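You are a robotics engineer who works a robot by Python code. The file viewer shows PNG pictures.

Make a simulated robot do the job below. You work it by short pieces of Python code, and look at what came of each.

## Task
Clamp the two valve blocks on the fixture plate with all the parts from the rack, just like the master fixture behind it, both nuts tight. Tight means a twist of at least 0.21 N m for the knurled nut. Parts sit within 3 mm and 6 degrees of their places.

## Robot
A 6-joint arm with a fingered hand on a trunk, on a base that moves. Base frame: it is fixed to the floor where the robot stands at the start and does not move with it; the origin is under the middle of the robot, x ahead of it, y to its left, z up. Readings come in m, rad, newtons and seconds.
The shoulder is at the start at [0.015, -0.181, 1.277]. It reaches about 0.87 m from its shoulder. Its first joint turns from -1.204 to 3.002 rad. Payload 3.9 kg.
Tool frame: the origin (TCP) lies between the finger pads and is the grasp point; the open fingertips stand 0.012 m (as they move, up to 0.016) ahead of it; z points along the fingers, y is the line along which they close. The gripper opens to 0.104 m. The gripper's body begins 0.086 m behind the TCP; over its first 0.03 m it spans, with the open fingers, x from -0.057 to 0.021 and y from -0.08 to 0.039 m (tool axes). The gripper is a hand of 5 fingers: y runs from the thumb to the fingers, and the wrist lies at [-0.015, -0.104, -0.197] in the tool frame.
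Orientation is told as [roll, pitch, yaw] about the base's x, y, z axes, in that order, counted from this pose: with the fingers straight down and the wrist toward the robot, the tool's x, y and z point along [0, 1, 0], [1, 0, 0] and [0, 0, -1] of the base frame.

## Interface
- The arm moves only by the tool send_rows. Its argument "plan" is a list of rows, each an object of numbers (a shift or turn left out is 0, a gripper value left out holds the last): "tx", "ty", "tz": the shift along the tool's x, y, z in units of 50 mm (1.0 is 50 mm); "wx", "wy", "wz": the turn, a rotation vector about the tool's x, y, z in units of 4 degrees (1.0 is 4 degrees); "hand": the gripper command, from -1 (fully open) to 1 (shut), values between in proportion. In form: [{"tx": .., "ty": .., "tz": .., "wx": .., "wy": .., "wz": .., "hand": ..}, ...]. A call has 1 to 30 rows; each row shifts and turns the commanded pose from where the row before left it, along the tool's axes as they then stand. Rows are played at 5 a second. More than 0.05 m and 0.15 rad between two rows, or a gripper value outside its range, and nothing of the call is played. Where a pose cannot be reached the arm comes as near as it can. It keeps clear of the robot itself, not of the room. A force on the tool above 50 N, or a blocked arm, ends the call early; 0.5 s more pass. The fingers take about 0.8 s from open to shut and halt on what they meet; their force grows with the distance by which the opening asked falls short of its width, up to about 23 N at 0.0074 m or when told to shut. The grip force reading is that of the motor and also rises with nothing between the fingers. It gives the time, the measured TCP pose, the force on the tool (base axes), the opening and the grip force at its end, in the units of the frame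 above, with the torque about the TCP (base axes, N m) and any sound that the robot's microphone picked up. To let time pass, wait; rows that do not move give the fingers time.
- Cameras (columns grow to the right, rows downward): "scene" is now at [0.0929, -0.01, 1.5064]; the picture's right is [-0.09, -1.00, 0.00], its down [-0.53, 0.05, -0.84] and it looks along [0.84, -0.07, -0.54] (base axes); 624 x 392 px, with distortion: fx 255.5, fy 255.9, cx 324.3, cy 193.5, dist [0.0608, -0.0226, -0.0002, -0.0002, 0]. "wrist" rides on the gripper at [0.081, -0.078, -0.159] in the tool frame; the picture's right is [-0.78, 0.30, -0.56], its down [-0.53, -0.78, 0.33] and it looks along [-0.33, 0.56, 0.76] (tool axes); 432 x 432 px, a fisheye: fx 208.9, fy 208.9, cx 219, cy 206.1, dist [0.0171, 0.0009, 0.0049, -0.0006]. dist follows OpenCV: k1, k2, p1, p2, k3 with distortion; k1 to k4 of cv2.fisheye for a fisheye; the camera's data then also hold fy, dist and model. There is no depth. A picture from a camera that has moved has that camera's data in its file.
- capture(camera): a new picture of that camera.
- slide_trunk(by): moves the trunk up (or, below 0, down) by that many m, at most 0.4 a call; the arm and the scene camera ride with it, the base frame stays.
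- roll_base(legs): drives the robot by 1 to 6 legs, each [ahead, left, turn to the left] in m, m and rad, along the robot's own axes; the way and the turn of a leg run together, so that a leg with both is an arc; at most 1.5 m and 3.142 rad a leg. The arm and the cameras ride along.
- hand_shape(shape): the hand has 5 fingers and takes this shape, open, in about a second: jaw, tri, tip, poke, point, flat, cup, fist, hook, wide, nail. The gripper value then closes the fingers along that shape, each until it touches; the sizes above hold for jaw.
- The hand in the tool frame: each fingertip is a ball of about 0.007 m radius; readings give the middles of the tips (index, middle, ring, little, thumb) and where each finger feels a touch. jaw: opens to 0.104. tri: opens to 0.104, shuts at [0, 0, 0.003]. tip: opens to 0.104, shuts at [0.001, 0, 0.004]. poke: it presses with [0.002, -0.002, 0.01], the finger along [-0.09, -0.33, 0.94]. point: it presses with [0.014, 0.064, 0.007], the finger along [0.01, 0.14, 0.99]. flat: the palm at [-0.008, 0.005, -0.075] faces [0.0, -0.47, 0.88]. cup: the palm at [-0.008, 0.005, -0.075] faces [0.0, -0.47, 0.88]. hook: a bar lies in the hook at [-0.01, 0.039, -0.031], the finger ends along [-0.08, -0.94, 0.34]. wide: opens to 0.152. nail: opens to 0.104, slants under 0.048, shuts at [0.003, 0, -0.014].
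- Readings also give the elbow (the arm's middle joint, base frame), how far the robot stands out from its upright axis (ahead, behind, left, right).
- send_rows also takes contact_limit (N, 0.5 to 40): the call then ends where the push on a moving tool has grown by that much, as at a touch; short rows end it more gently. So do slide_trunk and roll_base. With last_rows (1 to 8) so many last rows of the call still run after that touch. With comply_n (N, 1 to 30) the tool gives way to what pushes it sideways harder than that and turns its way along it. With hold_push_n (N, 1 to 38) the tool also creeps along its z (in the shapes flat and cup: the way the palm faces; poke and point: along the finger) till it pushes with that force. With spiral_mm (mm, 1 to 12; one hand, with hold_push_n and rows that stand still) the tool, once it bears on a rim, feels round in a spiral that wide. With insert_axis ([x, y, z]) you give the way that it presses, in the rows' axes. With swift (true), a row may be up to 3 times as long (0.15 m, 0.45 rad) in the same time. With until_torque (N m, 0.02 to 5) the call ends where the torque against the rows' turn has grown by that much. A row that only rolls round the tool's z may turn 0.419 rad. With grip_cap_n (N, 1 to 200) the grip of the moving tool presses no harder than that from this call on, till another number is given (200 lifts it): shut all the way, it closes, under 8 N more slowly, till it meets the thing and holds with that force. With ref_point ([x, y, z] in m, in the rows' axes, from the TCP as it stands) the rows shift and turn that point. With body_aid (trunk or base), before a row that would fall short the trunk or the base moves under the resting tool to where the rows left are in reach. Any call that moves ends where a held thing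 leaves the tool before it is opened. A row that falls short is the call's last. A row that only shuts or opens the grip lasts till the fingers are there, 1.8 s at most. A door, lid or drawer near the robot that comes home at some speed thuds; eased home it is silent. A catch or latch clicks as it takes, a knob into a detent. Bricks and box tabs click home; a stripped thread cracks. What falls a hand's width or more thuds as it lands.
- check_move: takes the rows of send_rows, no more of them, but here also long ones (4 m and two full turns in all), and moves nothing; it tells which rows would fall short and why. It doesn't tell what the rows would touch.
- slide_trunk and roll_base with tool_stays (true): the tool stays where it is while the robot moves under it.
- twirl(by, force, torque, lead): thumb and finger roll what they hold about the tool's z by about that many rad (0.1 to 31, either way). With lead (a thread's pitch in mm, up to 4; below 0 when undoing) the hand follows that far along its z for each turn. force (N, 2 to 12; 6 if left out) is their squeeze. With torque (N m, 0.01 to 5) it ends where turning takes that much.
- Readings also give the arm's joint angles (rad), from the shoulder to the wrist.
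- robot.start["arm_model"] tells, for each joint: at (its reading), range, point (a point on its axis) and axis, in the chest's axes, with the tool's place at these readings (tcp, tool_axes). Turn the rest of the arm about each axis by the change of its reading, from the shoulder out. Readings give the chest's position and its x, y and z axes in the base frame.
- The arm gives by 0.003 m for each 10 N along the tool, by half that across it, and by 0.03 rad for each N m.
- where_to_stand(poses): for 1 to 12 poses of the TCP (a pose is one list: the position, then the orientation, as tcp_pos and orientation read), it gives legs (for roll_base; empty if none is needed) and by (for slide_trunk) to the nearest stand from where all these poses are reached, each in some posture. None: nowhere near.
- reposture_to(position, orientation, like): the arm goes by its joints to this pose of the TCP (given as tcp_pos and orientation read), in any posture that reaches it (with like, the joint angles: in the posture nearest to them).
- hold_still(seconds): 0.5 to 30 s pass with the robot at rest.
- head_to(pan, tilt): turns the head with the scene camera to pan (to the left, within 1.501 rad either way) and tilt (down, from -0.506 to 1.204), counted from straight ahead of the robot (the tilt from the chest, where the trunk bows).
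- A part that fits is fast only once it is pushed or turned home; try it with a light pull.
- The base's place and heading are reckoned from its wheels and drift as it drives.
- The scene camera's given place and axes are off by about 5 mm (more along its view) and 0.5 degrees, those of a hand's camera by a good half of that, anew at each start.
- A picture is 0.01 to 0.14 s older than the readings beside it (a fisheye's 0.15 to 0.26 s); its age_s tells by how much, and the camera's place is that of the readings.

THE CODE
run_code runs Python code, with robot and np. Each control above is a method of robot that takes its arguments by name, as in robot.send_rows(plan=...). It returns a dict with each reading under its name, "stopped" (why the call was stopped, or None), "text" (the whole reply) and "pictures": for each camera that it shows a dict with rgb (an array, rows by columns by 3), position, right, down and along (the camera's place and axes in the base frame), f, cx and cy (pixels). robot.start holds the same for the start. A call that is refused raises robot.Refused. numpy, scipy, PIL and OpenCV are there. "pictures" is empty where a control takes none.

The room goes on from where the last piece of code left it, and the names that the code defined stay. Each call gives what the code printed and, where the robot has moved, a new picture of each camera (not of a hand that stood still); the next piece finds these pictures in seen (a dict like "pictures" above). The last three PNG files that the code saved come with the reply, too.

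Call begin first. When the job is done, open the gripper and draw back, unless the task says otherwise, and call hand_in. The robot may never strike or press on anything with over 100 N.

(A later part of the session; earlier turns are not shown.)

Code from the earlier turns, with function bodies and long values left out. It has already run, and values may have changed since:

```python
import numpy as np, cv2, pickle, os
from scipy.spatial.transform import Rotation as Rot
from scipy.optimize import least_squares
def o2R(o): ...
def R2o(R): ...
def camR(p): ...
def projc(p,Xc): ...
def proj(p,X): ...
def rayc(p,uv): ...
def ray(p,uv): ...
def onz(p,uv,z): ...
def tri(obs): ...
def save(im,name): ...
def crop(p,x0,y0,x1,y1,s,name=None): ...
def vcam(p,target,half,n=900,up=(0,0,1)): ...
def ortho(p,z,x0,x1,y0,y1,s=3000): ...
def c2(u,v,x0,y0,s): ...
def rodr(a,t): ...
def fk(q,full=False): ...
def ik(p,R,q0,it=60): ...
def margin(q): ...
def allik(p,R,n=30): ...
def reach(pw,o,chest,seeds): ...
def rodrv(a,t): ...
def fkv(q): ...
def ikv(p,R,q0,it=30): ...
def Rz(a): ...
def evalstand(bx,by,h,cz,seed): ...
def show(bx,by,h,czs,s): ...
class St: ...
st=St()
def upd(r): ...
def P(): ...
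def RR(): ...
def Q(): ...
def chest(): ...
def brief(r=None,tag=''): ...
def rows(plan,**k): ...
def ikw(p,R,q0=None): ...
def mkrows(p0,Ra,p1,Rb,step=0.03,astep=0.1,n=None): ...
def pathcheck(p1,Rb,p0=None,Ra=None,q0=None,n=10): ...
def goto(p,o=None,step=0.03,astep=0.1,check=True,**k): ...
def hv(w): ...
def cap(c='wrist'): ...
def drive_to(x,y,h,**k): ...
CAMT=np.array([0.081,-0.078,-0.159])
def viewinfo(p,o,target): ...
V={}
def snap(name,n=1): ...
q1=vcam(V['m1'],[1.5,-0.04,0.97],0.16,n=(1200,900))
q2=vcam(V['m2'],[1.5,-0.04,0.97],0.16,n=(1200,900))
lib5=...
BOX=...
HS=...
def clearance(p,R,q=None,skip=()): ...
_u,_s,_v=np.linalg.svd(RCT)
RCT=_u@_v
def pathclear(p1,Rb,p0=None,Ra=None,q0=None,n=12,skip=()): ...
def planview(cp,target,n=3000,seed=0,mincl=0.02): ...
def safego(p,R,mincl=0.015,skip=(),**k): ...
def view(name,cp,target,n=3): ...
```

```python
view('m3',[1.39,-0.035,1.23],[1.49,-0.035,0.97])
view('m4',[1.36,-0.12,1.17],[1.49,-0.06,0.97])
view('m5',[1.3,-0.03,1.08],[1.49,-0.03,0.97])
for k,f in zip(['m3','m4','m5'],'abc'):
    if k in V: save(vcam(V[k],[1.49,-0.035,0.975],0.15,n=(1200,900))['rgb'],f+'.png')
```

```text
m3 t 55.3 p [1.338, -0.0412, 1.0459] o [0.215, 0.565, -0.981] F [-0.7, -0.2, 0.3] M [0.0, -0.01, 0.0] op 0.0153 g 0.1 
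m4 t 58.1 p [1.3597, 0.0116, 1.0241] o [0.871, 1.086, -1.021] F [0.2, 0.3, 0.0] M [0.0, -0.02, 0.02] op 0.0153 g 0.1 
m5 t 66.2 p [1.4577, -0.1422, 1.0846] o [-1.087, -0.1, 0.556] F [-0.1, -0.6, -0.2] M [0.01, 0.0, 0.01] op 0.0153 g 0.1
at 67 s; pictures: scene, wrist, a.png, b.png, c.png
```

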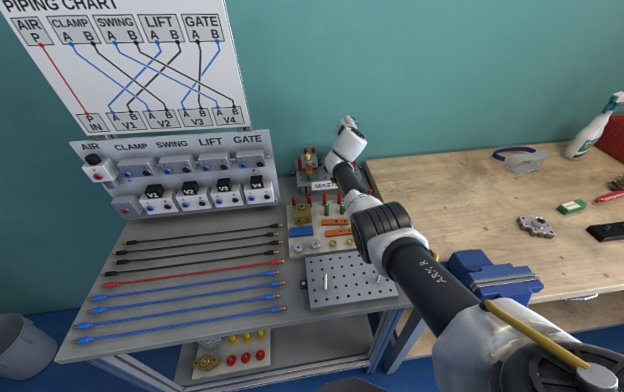

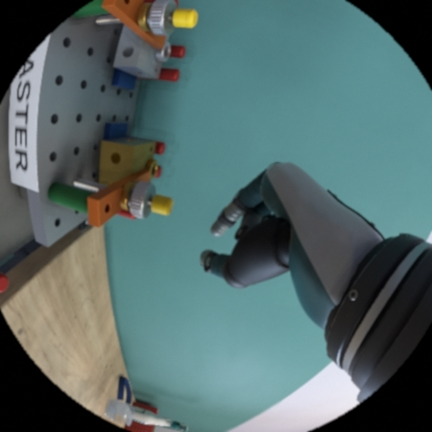

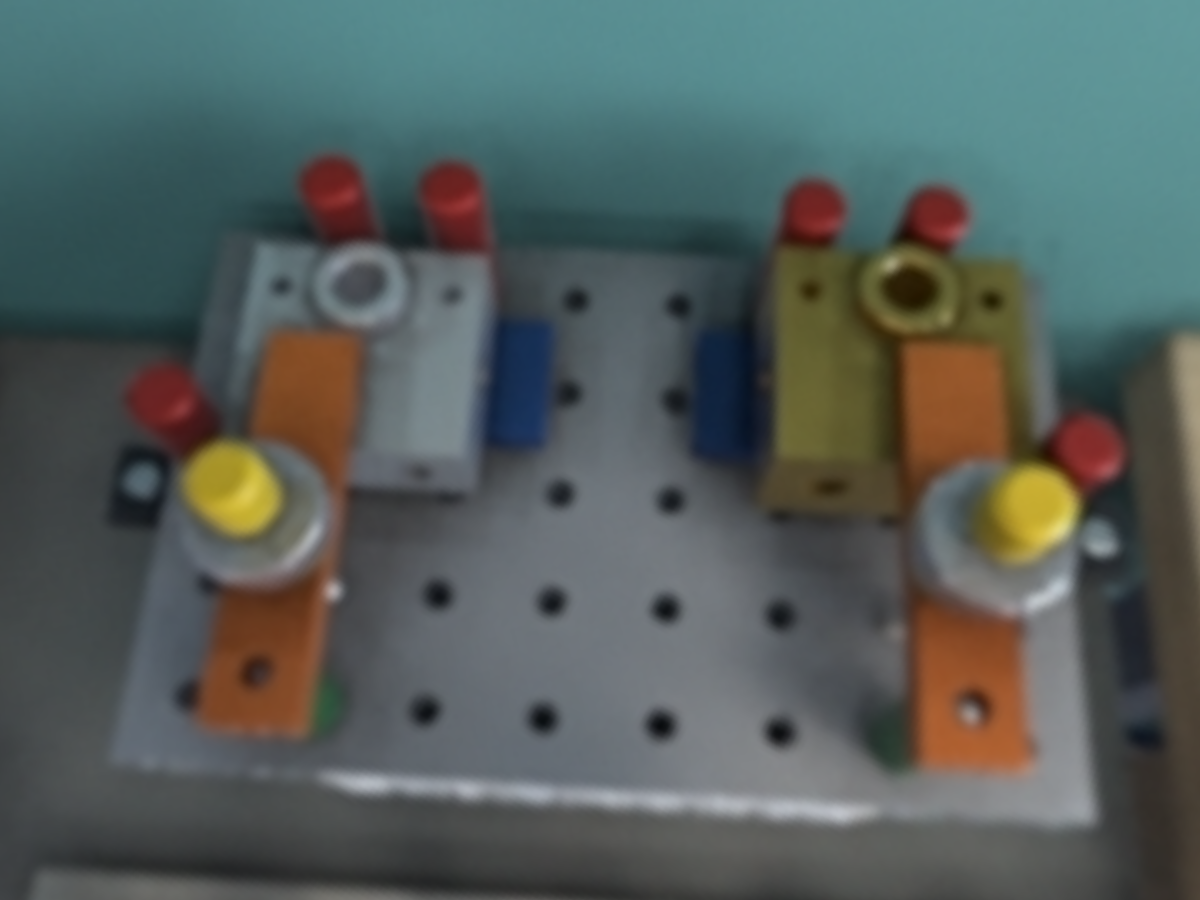

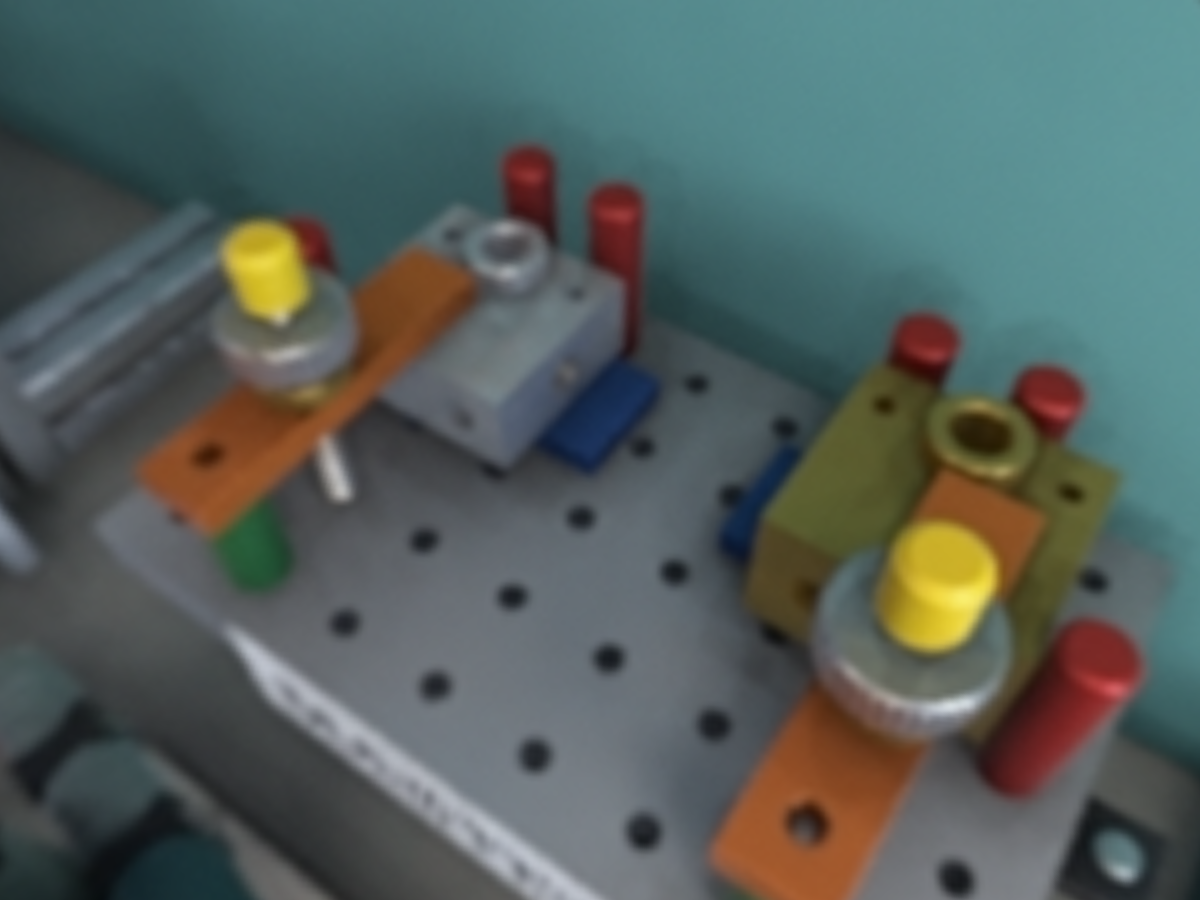

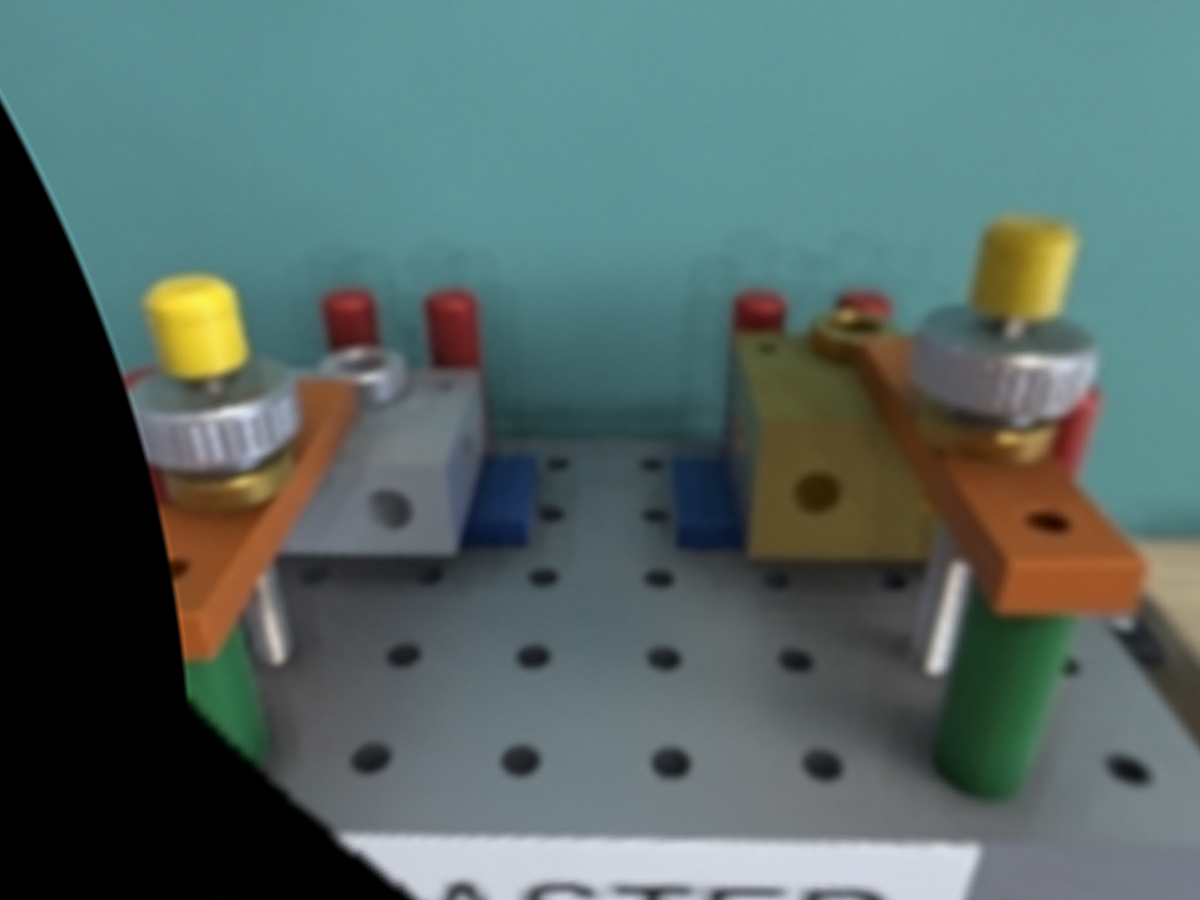

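```python
safego(np.array([1.35,-0.2,1.15]),o2R([-0.3,-0.3,0.2]))
view('m6',[1.33,-0.25,1.14],[1.49,-0.1,0.97])
view('r1',[1.25,-0.04,1.17],[1.28,-0.04,0.85])
view('r2',[1.15,0.06,1.1],[1.28,0.03,0.85])
if 'm6' in V: save(vcam(V['m6'],[1.49,-0.07,0.975],0.13,n=(1200,900))['rgb'],'a.png')
for k,f in zip(['r1','r2'],'bc'):
    if k in V: save(vcam(V[k],[1.28,-0.035,0.85],0.21,n=(1400,1000),up=(1,0,0))['rgb'],f+'.png')
```

```text
m6 t 74.9 p [1.3374, -0.0755, 1.0511] o [1.814, 1.09, -0.043] F [0.1, 0.3, 0.6] M [-0.02, 0.03, 0.0] op 0.0153 g 0.0 
r1 t 79.9 p [1.2352, -0.1204, 0.9972] o [0.005, 0.34, -0.436] F [0.1, -0.4, -0.2] M [0.0, 0.01, 0.03] op 0.0153 g 0.0 
r2 t 82.9 p [1.2832, -0.0331, 0.9881] o [-0.423, -0.025, 0.428] F [-0.3, -0.5, -0.6] M [0.0, 0.01, -0.01] op 0.0153 g 0.0
at 83 s; pictures: scene, wrist, a.png, b.png, c.png
```

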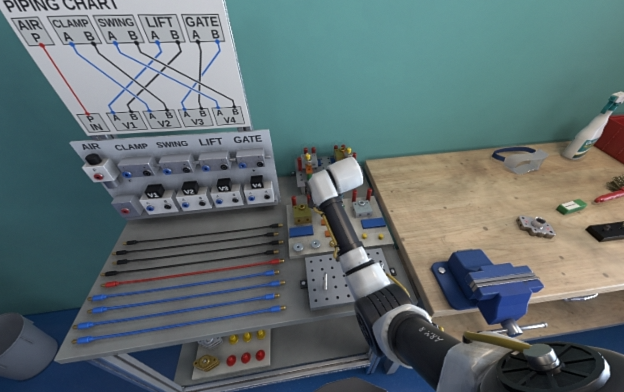

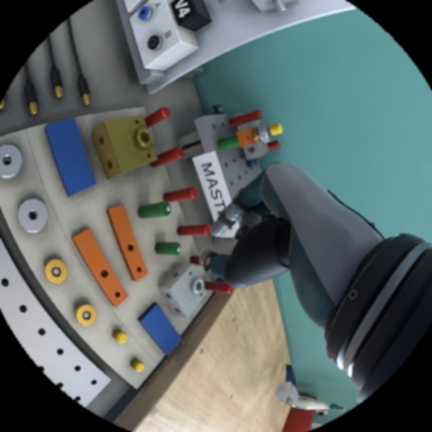

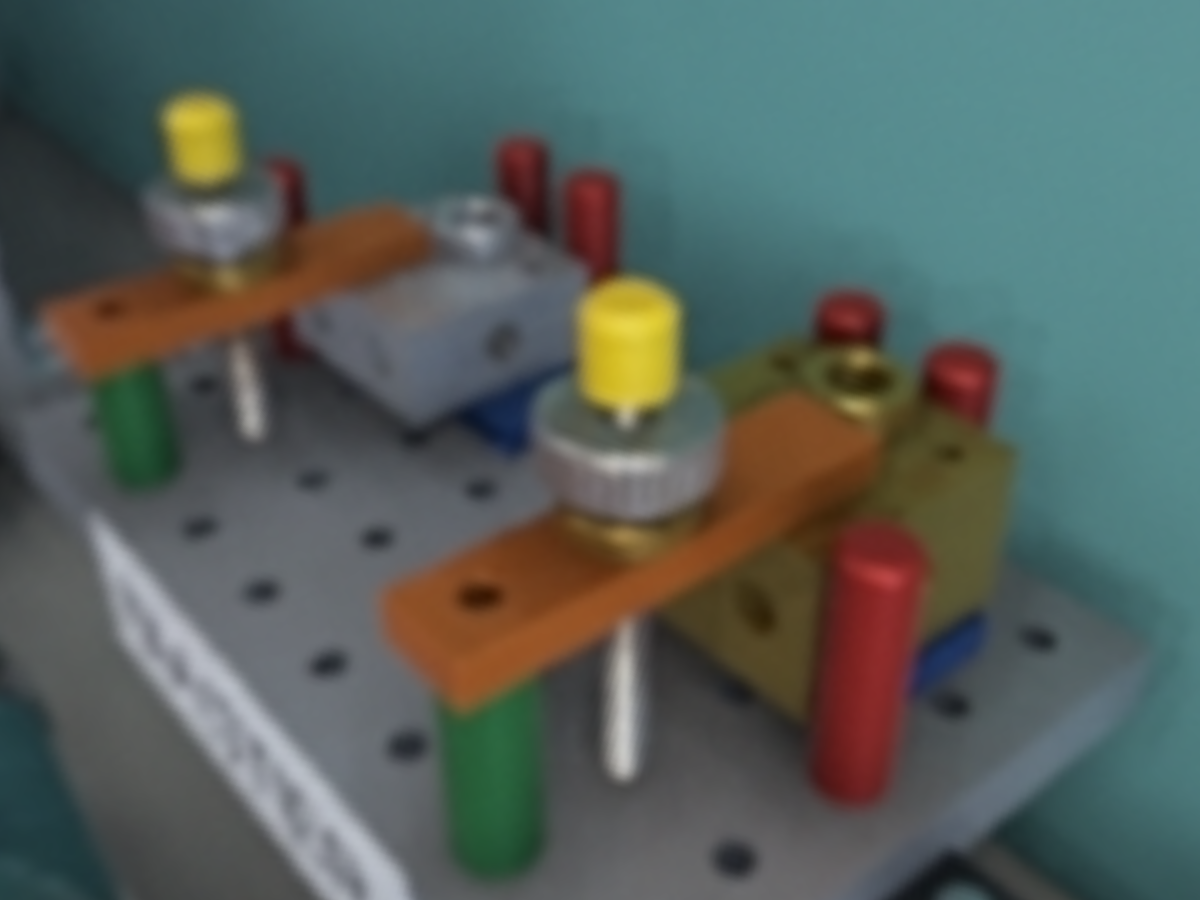

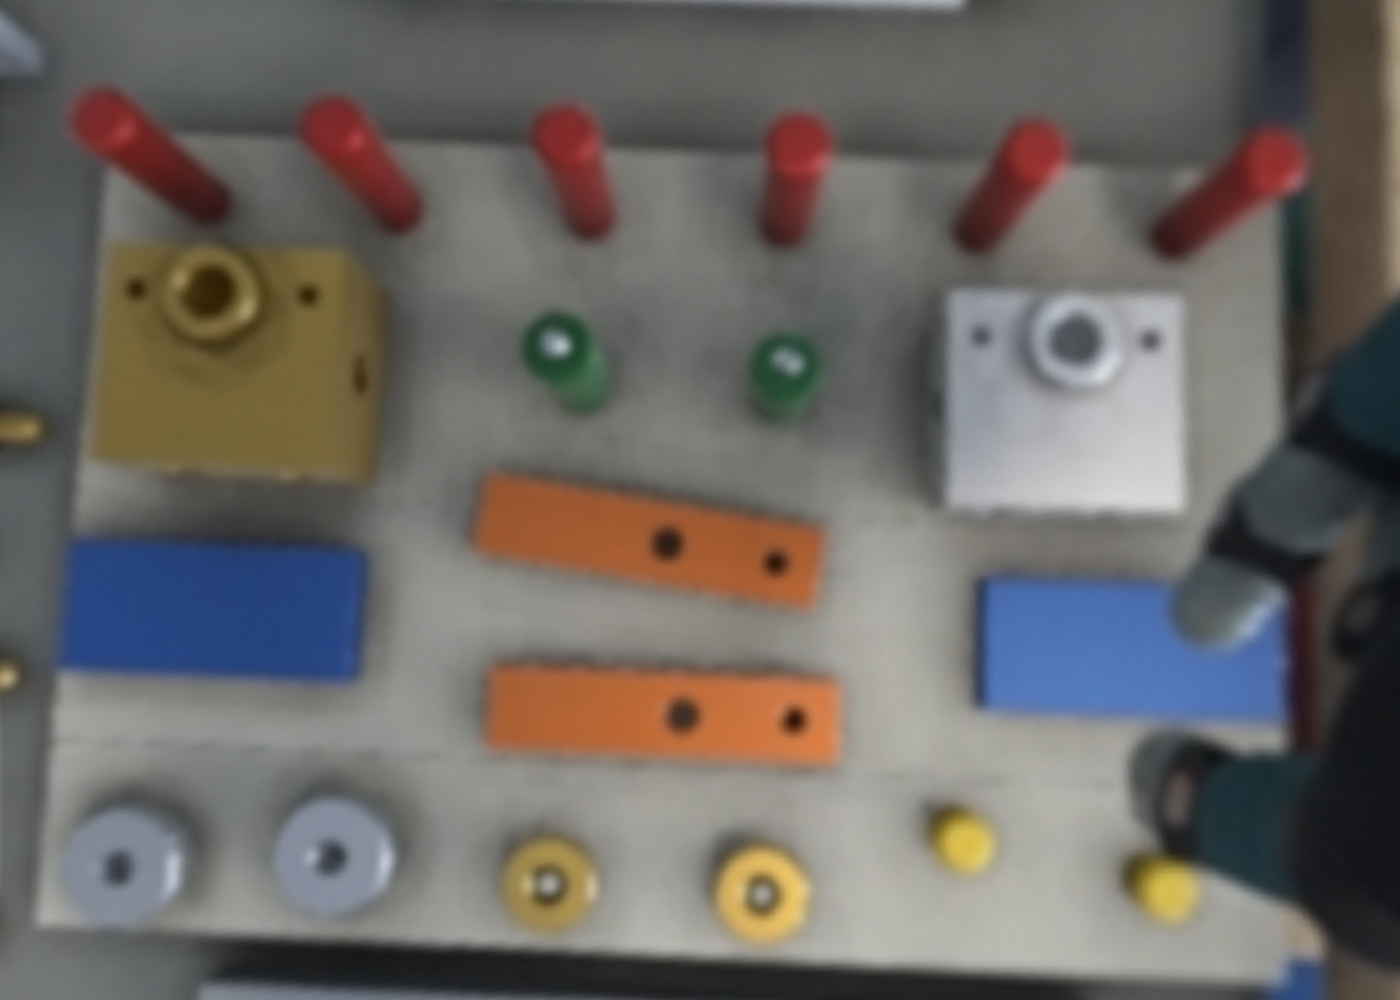

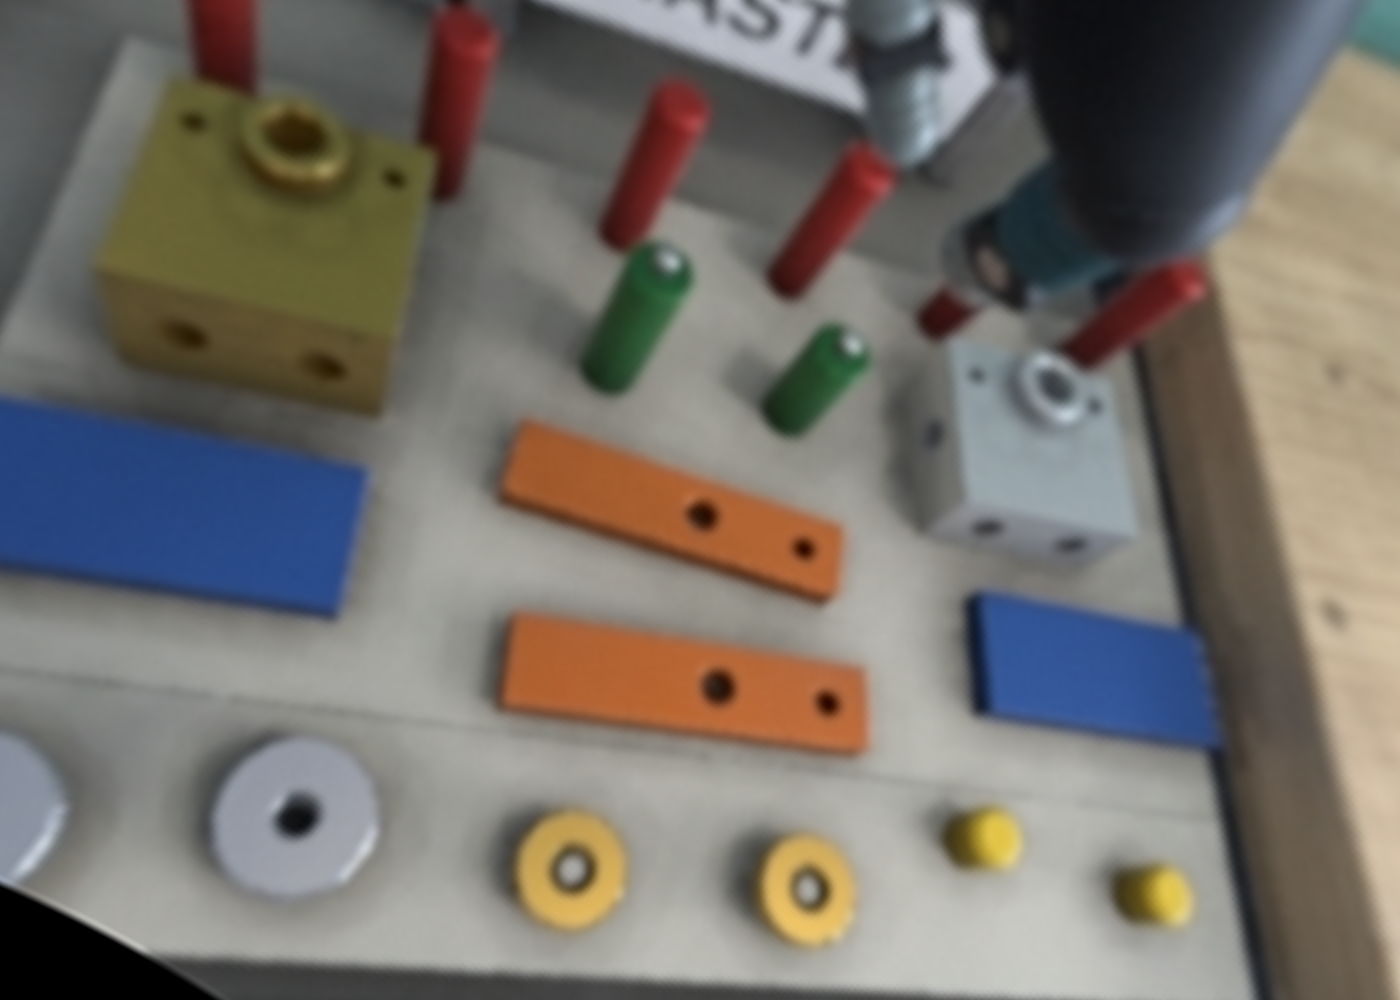

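```python
view('r3',[1.17,-0.14,1.1],[1.27,-0.1,0.85])
view('r4',[1.12,-0.04,1.05],[1.26,-0.04,0.85])
view('p1',[1.1,-0.02,1.15],[1.12,-0.02,0.85])
view('p2',[1.0,0.03,1.12],[1.12,-0.02,0.85])
for k,f in zip(['r3','r4'],'ab'):
    if k in V: save(vcam(V[k],[1.27,-0.035,0.85],0.21,n=(1400,1000),up=(1,0,0))['rgb'],f+'.png')
save(vcam(V['p1'],[1.1,-0.02,0.85],0.17,n=(1200,900),up=(1,0,0))['rgb'],'c.png')
```

```text
r3 t 87.0 p [1.2367, -0.2589, 0.9603] o [-0.342, 0.258, 0.19] F [0.4, 0.4, 0.6] M [0.01, -0.01, -0.01] op 0.0153 g 0.1 
r4 t 90.8 p [1.2963, -0.1022, 0.9911] o [-0.764, -0.014, 0.793] F [0.8, 0.1, 0.2] M [-0.01, -0.02, 0.04] op 0.0153 g 0.0 
p1 t 93.2 p [1.2044, -0.0697, 0.992] o [-0.203, 0.323, 0.866] F [0.1, 0.1, -0.1] M [0.0, 0.0, 0.0] op 0.0153 g 0.0 
p2 t 95.2 p [1.14, -0.0224, 0.9956] o [-0.481, 0.336, 0.955] F [0.0, -0.4, -0.1] M [0.0, 0.0, 0.01] op 0.0153 g 0.0
at 96 s; pictures: scene, wrist, a.png, b.png, c.png
```

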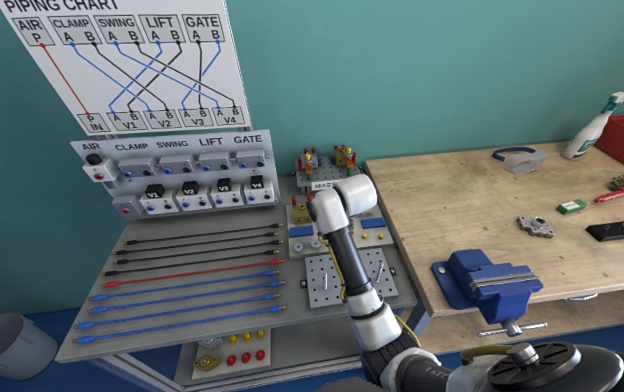

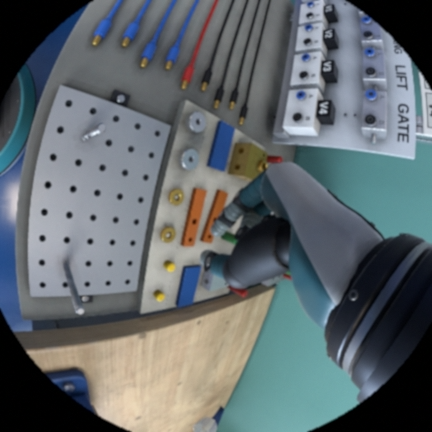

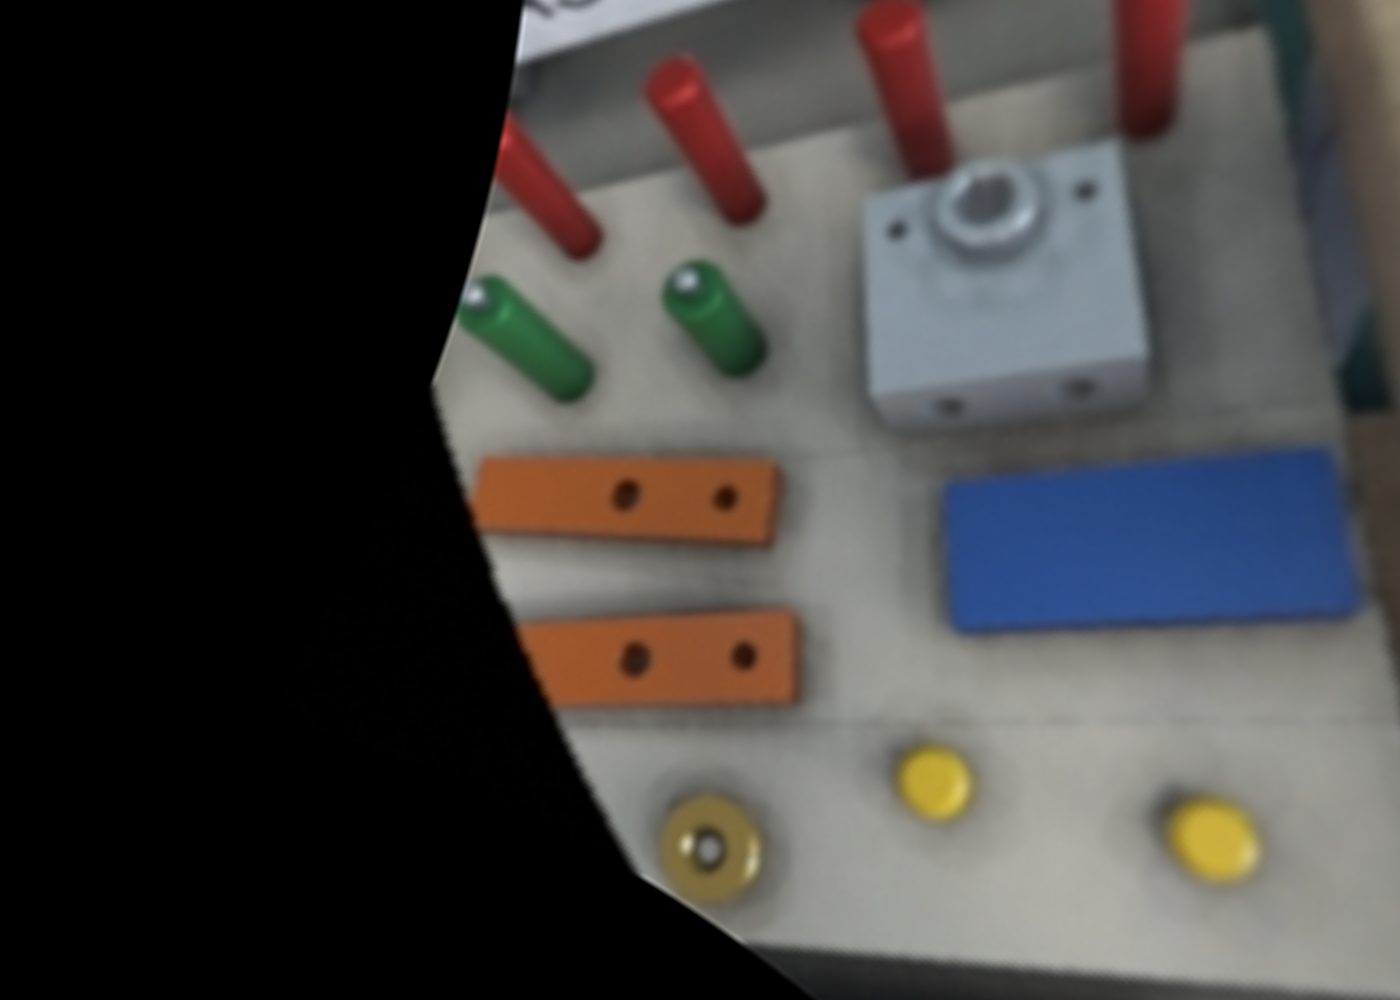

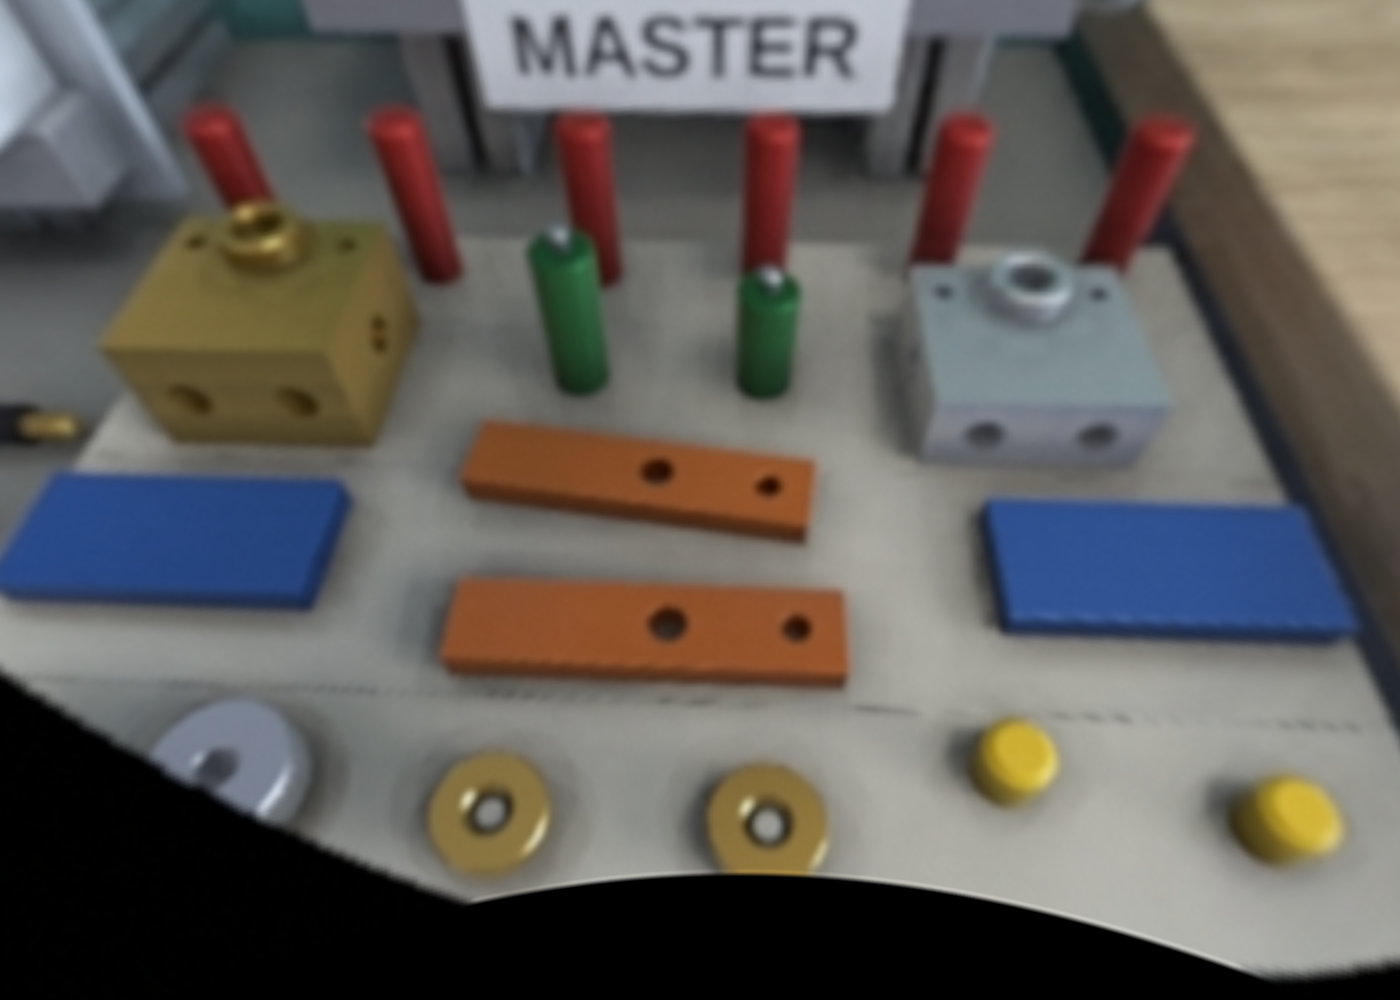

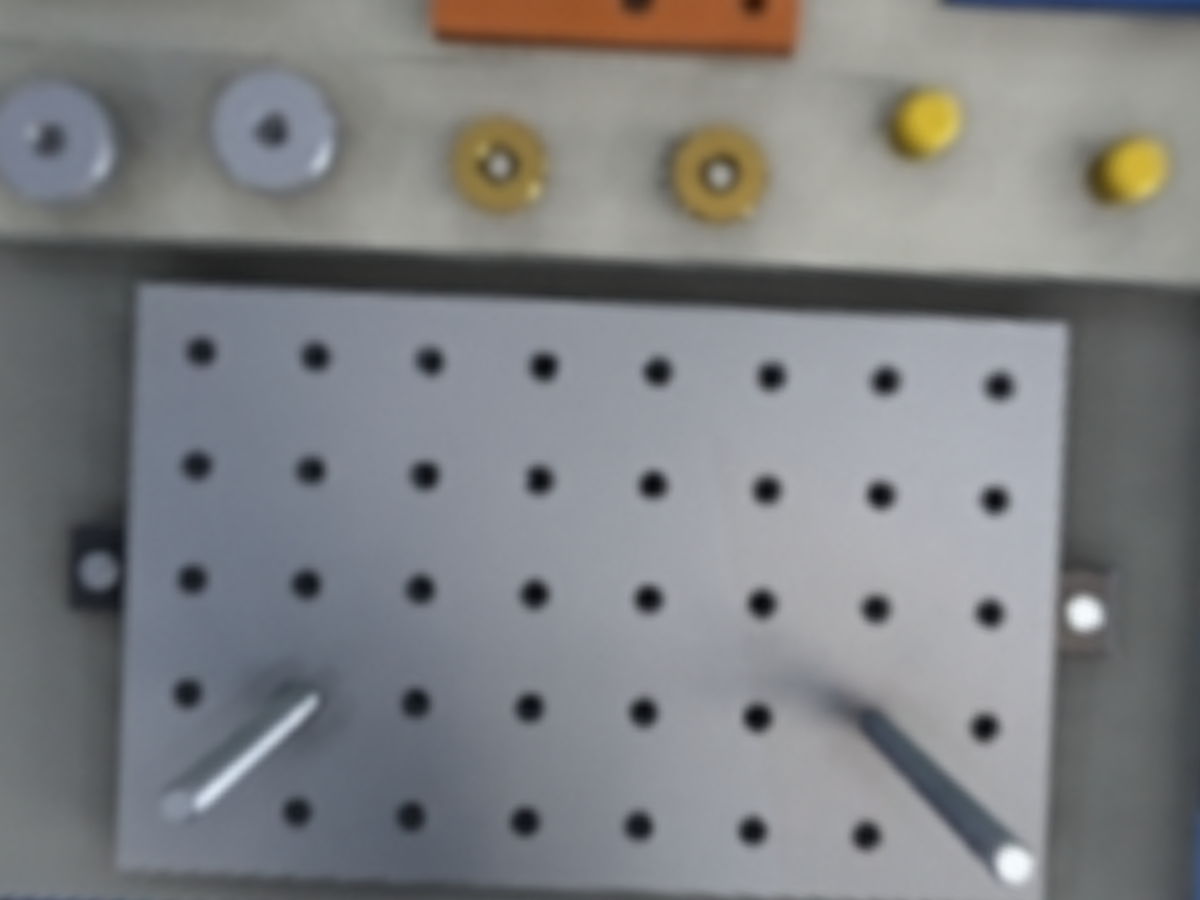

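```python
lib6=r'''
PITCH=0.03
def hole(r,c): return np.array([(r-2)*PITCH,(3.5-c)*PITCH,0.])
HOLES=[(r,c) for r in range(5) for c in range(8) if (r,c) not in [(1,1),(1,6)]]
def T4(R,t):
    T=np.eye(4);T[:3,:3]=R;T[:3,3]=t;return T
def v2T(v): return T4(Rot.from_rotvec(v[3:6]).as_matrix(),v[:3])
def T2v(T): return np.r_[T[:3,3],Rot.from_matrix(T[:3,:3]).as_rotvec()]
def ap(T,X): return np.asarray(X,float)@T[:3,:3].T+T[:3,3]
inv=np.linalg.inv
def withT(p,T):
    q=dict(p);q['position']=T[:3,3].copy();q['right'],q['down'],q['along']=T[:3,0].copy(),T[:3,1].copy(),T[:3,2].copy();return q
def camT(p): return T4(camR(p),p['position'])
def findholes(pc,holes,rad=0.006,off=np.zeros(3)):
    """pc: picture with its camera in the plate frame; returns [(X,uv,score)]"""
    g=cv2.cvtColor(pc['rgb'],cv2.COLOR_RGB2GRAY).astype(np.float32);out=[]
    s=0.00025;n=int((rad+0.008)/s);ii=np.arange(-n,n+1)*s;GX,GY=np.meshgrid(ii,ii,indexing='ij')
    kk=np.arange(-28,29)*s;KR=np.hypot(*np.meshgrid(kk,kk))
    ker=-(KR<0.0032).astype(np.float32)/(KR<0.0032).sum()+((KR>0.005)&(KR<0.007)).astype(np.float32)/((KR>0.005)&(KR<0.007)).sum()
    for h in holes:
        X=hole(*h);m=proj(pc,X+off+np.stack([GX,GY,0*GX],-1)).astype(np.float32)
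        u0=m[n,n]
        if np.hypot(u0[0]-219,u0[1]-206)>228 or min(m.min(),431-m.max())<0: continue
        pa=cv2.remap(g,m[...,0],m[...,1],cv2.INTER_CUBIC)
        sc=cv2.filter2D(pa,-1,ker);sc[np.hypot(GX,GY)>rad]=-1e3
        i,j=np.unravel_index(sc.argmax(),sc.shape);c=np.array([ii[i],ii[j]])
        for k in range(4):
            D=np.hypot(GX-c[0],GY-c[1]);ring=(D>0.0056)&(D<0.0072)
            A=np.c_[np.ones(ring.sum()),GX[ring],GY[ring]];co=np.linalg.lstsq(A,pa[ring],rcond=None)[0]
            bg=co[0]+co[1]*GX+co[2]*GY;dk=(bg-pa)/np.maximum(bg,5)
            mx=np.percentile(dk[D<0.003],80);w=np.clip(dk-0.25*mx,0,0.45*max(mx,1e-3))*(D<0.0056)
            if w.sum()<=0:break
            c=np.array([(w*GX).sum(),(w*GY).sum()])/w.sum()
        rs=np.std(dk[ring])
        if w.sum()>0 and mx>0.3 and rs<0.075*mx+0.01:
            ar=(dk[D<0.0056]>0.5*mx).sum()*s*s;dia=2*np.sqrt(ar/np.pi)
            if 0.005<dia<0.0095: out.append((X,proj(pc,X+off+np.r_[c,0]),dia,h))
    return out
def pnp(p,Tpc,det):
    X=np.array([d[0] for d in det]);U=np.array([d[1] for d in det])
    f=lambda v:(projc(p,ap(inv(Tpc@v2T(v)),X))-U).ravel()
    s=least_squares(f,np.zeros(6),loss='soft_l1',f_scale=0.2,x_scale=[1,1,1,4,4,4])
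    return Tpc@v2T(s.x),np.sqrt(np.mean(s.fun**2))
'''
open('lib6.py','w').write(lib6); exec(lib6)
q=vcam(V['p1'],[1.1,-0.02,0.85],0.17,n=(1200,900),up=(1,0,0))
c=onz(q,np.array([[200,351],[999,386],[296,811],[866,835]]),0.85);print(c,np.linalg.norm(c[0]-c[1])/7)
for i,(p,o) in enumerate([([1.17,-0.03,1.0],[0,0,0.9]),([1.14,0.02,1.0],[0,0,1.4]),([1.2,-0.1,1.0],[0,0,0.2]),([1.17,-0.12,1.0],[0,0.1,-0.4]),([1.13,-0.16,1.02],[0.1,0.2,-0.9])]):
    try:
        safego(np.array(p),o);brief();snap('p%d'%(i+3),3)
    except Exception as e: print(p,o,e)
```

```text
[[ 1.1279  0.093   0.85  ]
 [ 1.118  -0.1333  0.85  ]
 [ 0.9976  0.066   0.85  ]
 [ 0.9906 -0.0957  0.85  ]] 0.03236480718294059
 t 97.3 p [1.1706, -0.0317, 1.0027] o [-0.003, 0.001, 0.897] F [0.2, 0.7, 0.5] M [0.01, -0.01, 0.02] op 0.0153 g 0.1 
 t 99.6 p [1.1407, 0.0209, 0.9973] o [0.003, 0.0, 1.4] F [1.2, 0.1, -0.5] M [0.01, 0.01, 0.0] op 0.0153 g 0.1 
 t 103.0 p [1.1992, -0.0998, 1.0016] o [-0.002, -0.005, 0.201] F [-0.7, 0.9, -0.7] M [0.0, 0.0, -0.02] op 0.0153 g 0.0 
 t 105.5 p [1.1701, -0.1192, 0.9998] o [0.002, 0.101, -0.403] F [0.3, 0.2, -0.5] M [-0.04, 0.0, 0.03] op 0.0153 g 0.1 
 t 107.7 p [1.1321, -0.1604, 1.0204] o [0.096, 0.201, -0.903] F [-0.6, 0.4, 0.0] M [-0.01, -0.03, 0.04] op 0.0153 g 0.0
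at 108 s; pictures: scene, wrist
```

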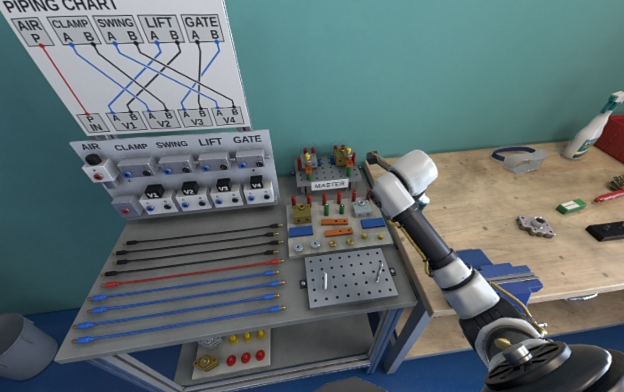

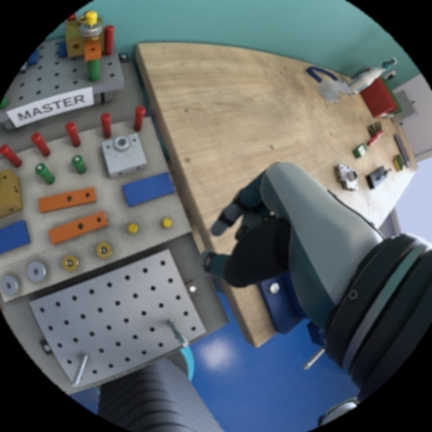

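```python
pickle.dump(V,open('V.pk','wb'))
z=V['p1']['position'][2]-(V['p1']['position'][2]-0.85)*0.03/0.032365
c=onz(q,np.array([[200,351],[999,386],[296,811],[866,835]]),z);print(c)
yaw=np.arctan2(-(c[0]-c[1])[0],(c[0]-c[1])[1]);Tp=T4(Rz(yaw),c[0]-Rz(yaw)@hole(4,0));print(yaw,Tp[:3,3])
Tm=T4(Rz(yaw),np.array([1.4266,-0.0185,0.9424])-Rz(yaw)@hole(0,3))
MH=[h for h in HOLES if h in [(0,0),(0,2),(0,3),(0,4),(0,5),(0,7),(1,0),(1,2),(1,3),(1,4),(1,5),(1,7),(2,3),(2,4),(4,3),(4,4),(4,7),(4,0)]]
def locate(p,Tpc,holes=HOLES,rad=0.008,it=3):
    err=9;det=[]
    for k in range(it):
        det=findholes(withT(p,Tpc),holes,rad if k==0 else 0.002)
        if len(det)<5: return None,det,9
        Tpc,err=pnp(p,Tpc,det)
    return Tpc,det,err
OBS={}
for k,p in V.items():
    T,hs=(Tm,MH) if k[0]=='m' else (Tp,HOLES)
    Tpc,det,err=locate(p,inv(T)@camT(p),hs)
    if Tpc is None: print(k,len(det));continue
    OBS[k]=(Tpc,det);print(k,len(det),round(err,3),T2v(camT(p)@inv(Tpc)),np.median([d[2] for d in det]))
```

```text
[[ 1.1259  0.0848  0.872 ]
 [ 1.1168 -0.125   0.872 ]
 [ 1.0051  0.0598  0.872 ]
 [ 0.9986 -0.09    0.872 ]]
-0.043498865022851725 [ 1.0614 -0.0175  0.872 ]
m1 12 0.059 [ 1.4819 -0.0366  0.9462 -0.0022  0.0013 -0.0447] 0.0070861403137034325
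m2 15 0.061 [ 1.4836 -0.0362  0.9471 -0.006  -0.0045 -0.0426] 0.00690988298942671
m3 14 0.325 [ 1.487  -0.0394  0.9475 -0.0065  0.0066 -0.046 ] 0.006883892434956743
m4 14 0.039 [ 1.4857 -0.0463  0.9468  0.0011 -0.0022 -0.0447] 0.007055176090399533
m5 13 0.034 [ 1.4813 -0.0352  0.9417 -0.0003  0.003  -0.044 ] 0.007301842639757785
m6 10 1.053 [ 1.486  -0.0451  0.9445  0.0005 -0.0058 -0.0453] 0.007208508586203562
r1 35 0.032 [ 1.0644 -0.0188  0.8719 -0.0009  0.0053 -0.042 ] 0.0067230948110299825
r2 5 0.027 [ 1.0608 -0.0176  0.8699 -0.0024 -0.0006 -0.044 ] 0.006857863055183814
r3 0
r4 0
p1 36 0.052 [ 1.0614 -0.0177  0.8715 -0.0011 -0.0019 -0.0428] 0.006840432693553368
p2 37 0.06 [ 1.0597 -0.0179  0.8704 -0.001   0.0049 -0.0437] 0.006898356904689457
p3 37 0.062 [ 1.062  -0.0199  0.8721  0.0007 -0.0042 -0.041 ] 0.006828791864299667
p4 36 0.067 [ 1.0601 -0.0212  0.8717  0.0005 -0.0032 -0.0411] 0.006825877313250257
p5 31 0.058 [ 1.0634 -0.0184  0.8722 -0.0014  0.0048 -0.0404] 0.006799596382741816
p6 34 0.047 [ 1.0656 -0.0173  0.8718  0.0009  0.007  -0.0416] 0.006729000033753416
p7 36 0.051 [ 1.0675 -0.0207  0.8721 -0.0012  0.0066 -0.0402] 0.006717173986622077
at 108 s; pictures: none, as the robot has not moved
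```

```python
def prune(p,Tpc,det):
    for k in range(3):
        X=np.array([d[0] for d in det]);U=np.array([d[1] for d in det]);e=np.linalg.norm(projc(p,ap(inv(Tpc),X))-U,axis=1)
        if e.max()<0.3 or len(det)<=5:break
        det=[d for d,x in zip(det,e) if x<max(0.3,0.6*e.max())];Tpc,err=pnp(p,Tpc,det)
    return Tpc,det
for k in OBS: OBS[k]=prune(V[k],*OBS[k])
for k in list(V)[:4]: print(k,T2v(inv(T4(V[k]['R'],V[k]['tcp']))@camT(V[k])))
X0=T4(RCT,CAMT)
keys=[k for k in OBS if len(OBS[k][1])>=8]
def res(v,show=False):
    X=X0@v2T(v[:6]);A=Tp@v2T(v[6:12]);B=Tm@v2T(v[12:18]);s=1+v[18];out=[]
    for k in keys:
        Tpc=OBS[k][0].copy();Tpc[:3,3]*=s
        Tt=(B if k[0]=='m' else A)@Tpc@inv(X);Tr=T4(V[k]['R'],V[k]['tcp'])
        e=np.r_[Tt[:3,3]-Tr[:3,3],Rot.from_matrix(Tt[:3,:3]@Tr[:3,:3].T).as_rotvec()]
        if show:print(k,(e*1000).round(1))
        out.append(e*[1,1,1,.4,.4,.4])
    return np.concatenate(out)*1000
s=least_squares(res,np.zeros(19));res(s.x,True)
print(s.x);XC=X0@v2T(s.x[:6]);TP=Tp@v2T(s.x[6:12]);TM=Tm@v2T(s.x[12:18]);print(XC,T2v(TP),T2v(TM))
print(np.sqrt(np.diag(np.linalg.inv(s.jac.T@s.jac)))*np.std(s.fun)*1000)
```

```text
m1 [ 0.081  -0.0788 -0.1593 -0.6708  0.6723  2.5053]
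m2 [ 0.0803 -0.0778 -0.1599 -0.6713  0.6756  2.5049]
m3 [ 0.0807 -0.0795 -0.1581 -0.6734  0.6699  2.5061]
m4 [ 0.0816 -0.0785 -0.161  -0.6742  0.6719  2.5067]
m1 [-0.8  0.8 -0.5  0.4 -0.8  1.2]
m2 [ 0.3 -1.   0.3  4.3  4.5 -0.7]
m3 [-0.2  0.8 -0.8 -3.6 -1.4  2.1]
m4 [ 0.6 -1.   0.5  0.4 -0.4  1.6]
m5 [-0.1  0.4 -0.  -2.6 -2.3 -1.8]
m6 [ 0.3 -0.1  0.5  1.   0.9 -1.7]
r1 [ 0.4 -0.  -1.1  1.4  1.3  0.5]
p1 [-0.5  0.3  0.1  1.7  2.   0.8]
p2 [-0.  -0.4  0.9  0.1 -3.1  0.9]
p3 [ 0.5  0.7 -0.8 -1.6  1.4 -1. ]
p4 [ 0.9 -0.5  0.5  1.1  3.   1.8]
p5 [ 0.1  1.1  0.  -1.6 -1.8 -1. ]
p6 [-0.2 -0.3  0.3 -2.5 -2.6 -0.5]
p7 [-1.3 -0.8  0.1  0.9 -0.7 -0.7]
[ 0.0016  0.0038  0.0053 -0.0019 -0.0009  0.0066  0.003  -0.0039 -0.0037  0.0028  0.0034 -0.0042 -0.0026 -0.0048  0.0009  0.0048  0.0004 -0.006  -0.0042]
[[-0.7807 -0.5286 -0.3333  0.0759]
 [ 0.2915 -0.7798  0.5539 -0.0776]
 [-0.5528  0.3353  0.7629 -0.1546]
 [ 0.      0.      0.      1.    ]] [ 1.0642 -0.0215  0.8683  0.0029  0.0034 -0.0477] [ 1.483  -0.0408  0.9433  0.0048  0.0003 -0.0495]
[0.3753 0.3472 0.5411 0.8295 0.6609 1.0303 0.3859 0.3944 0.8455 0.7416 0.7777 1.2454 0.7415 0.3915 0.6962 1.1088 0.8007 0.9646 3.213 ]
at 108 s; pictures: none, as the robot has not moved
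```

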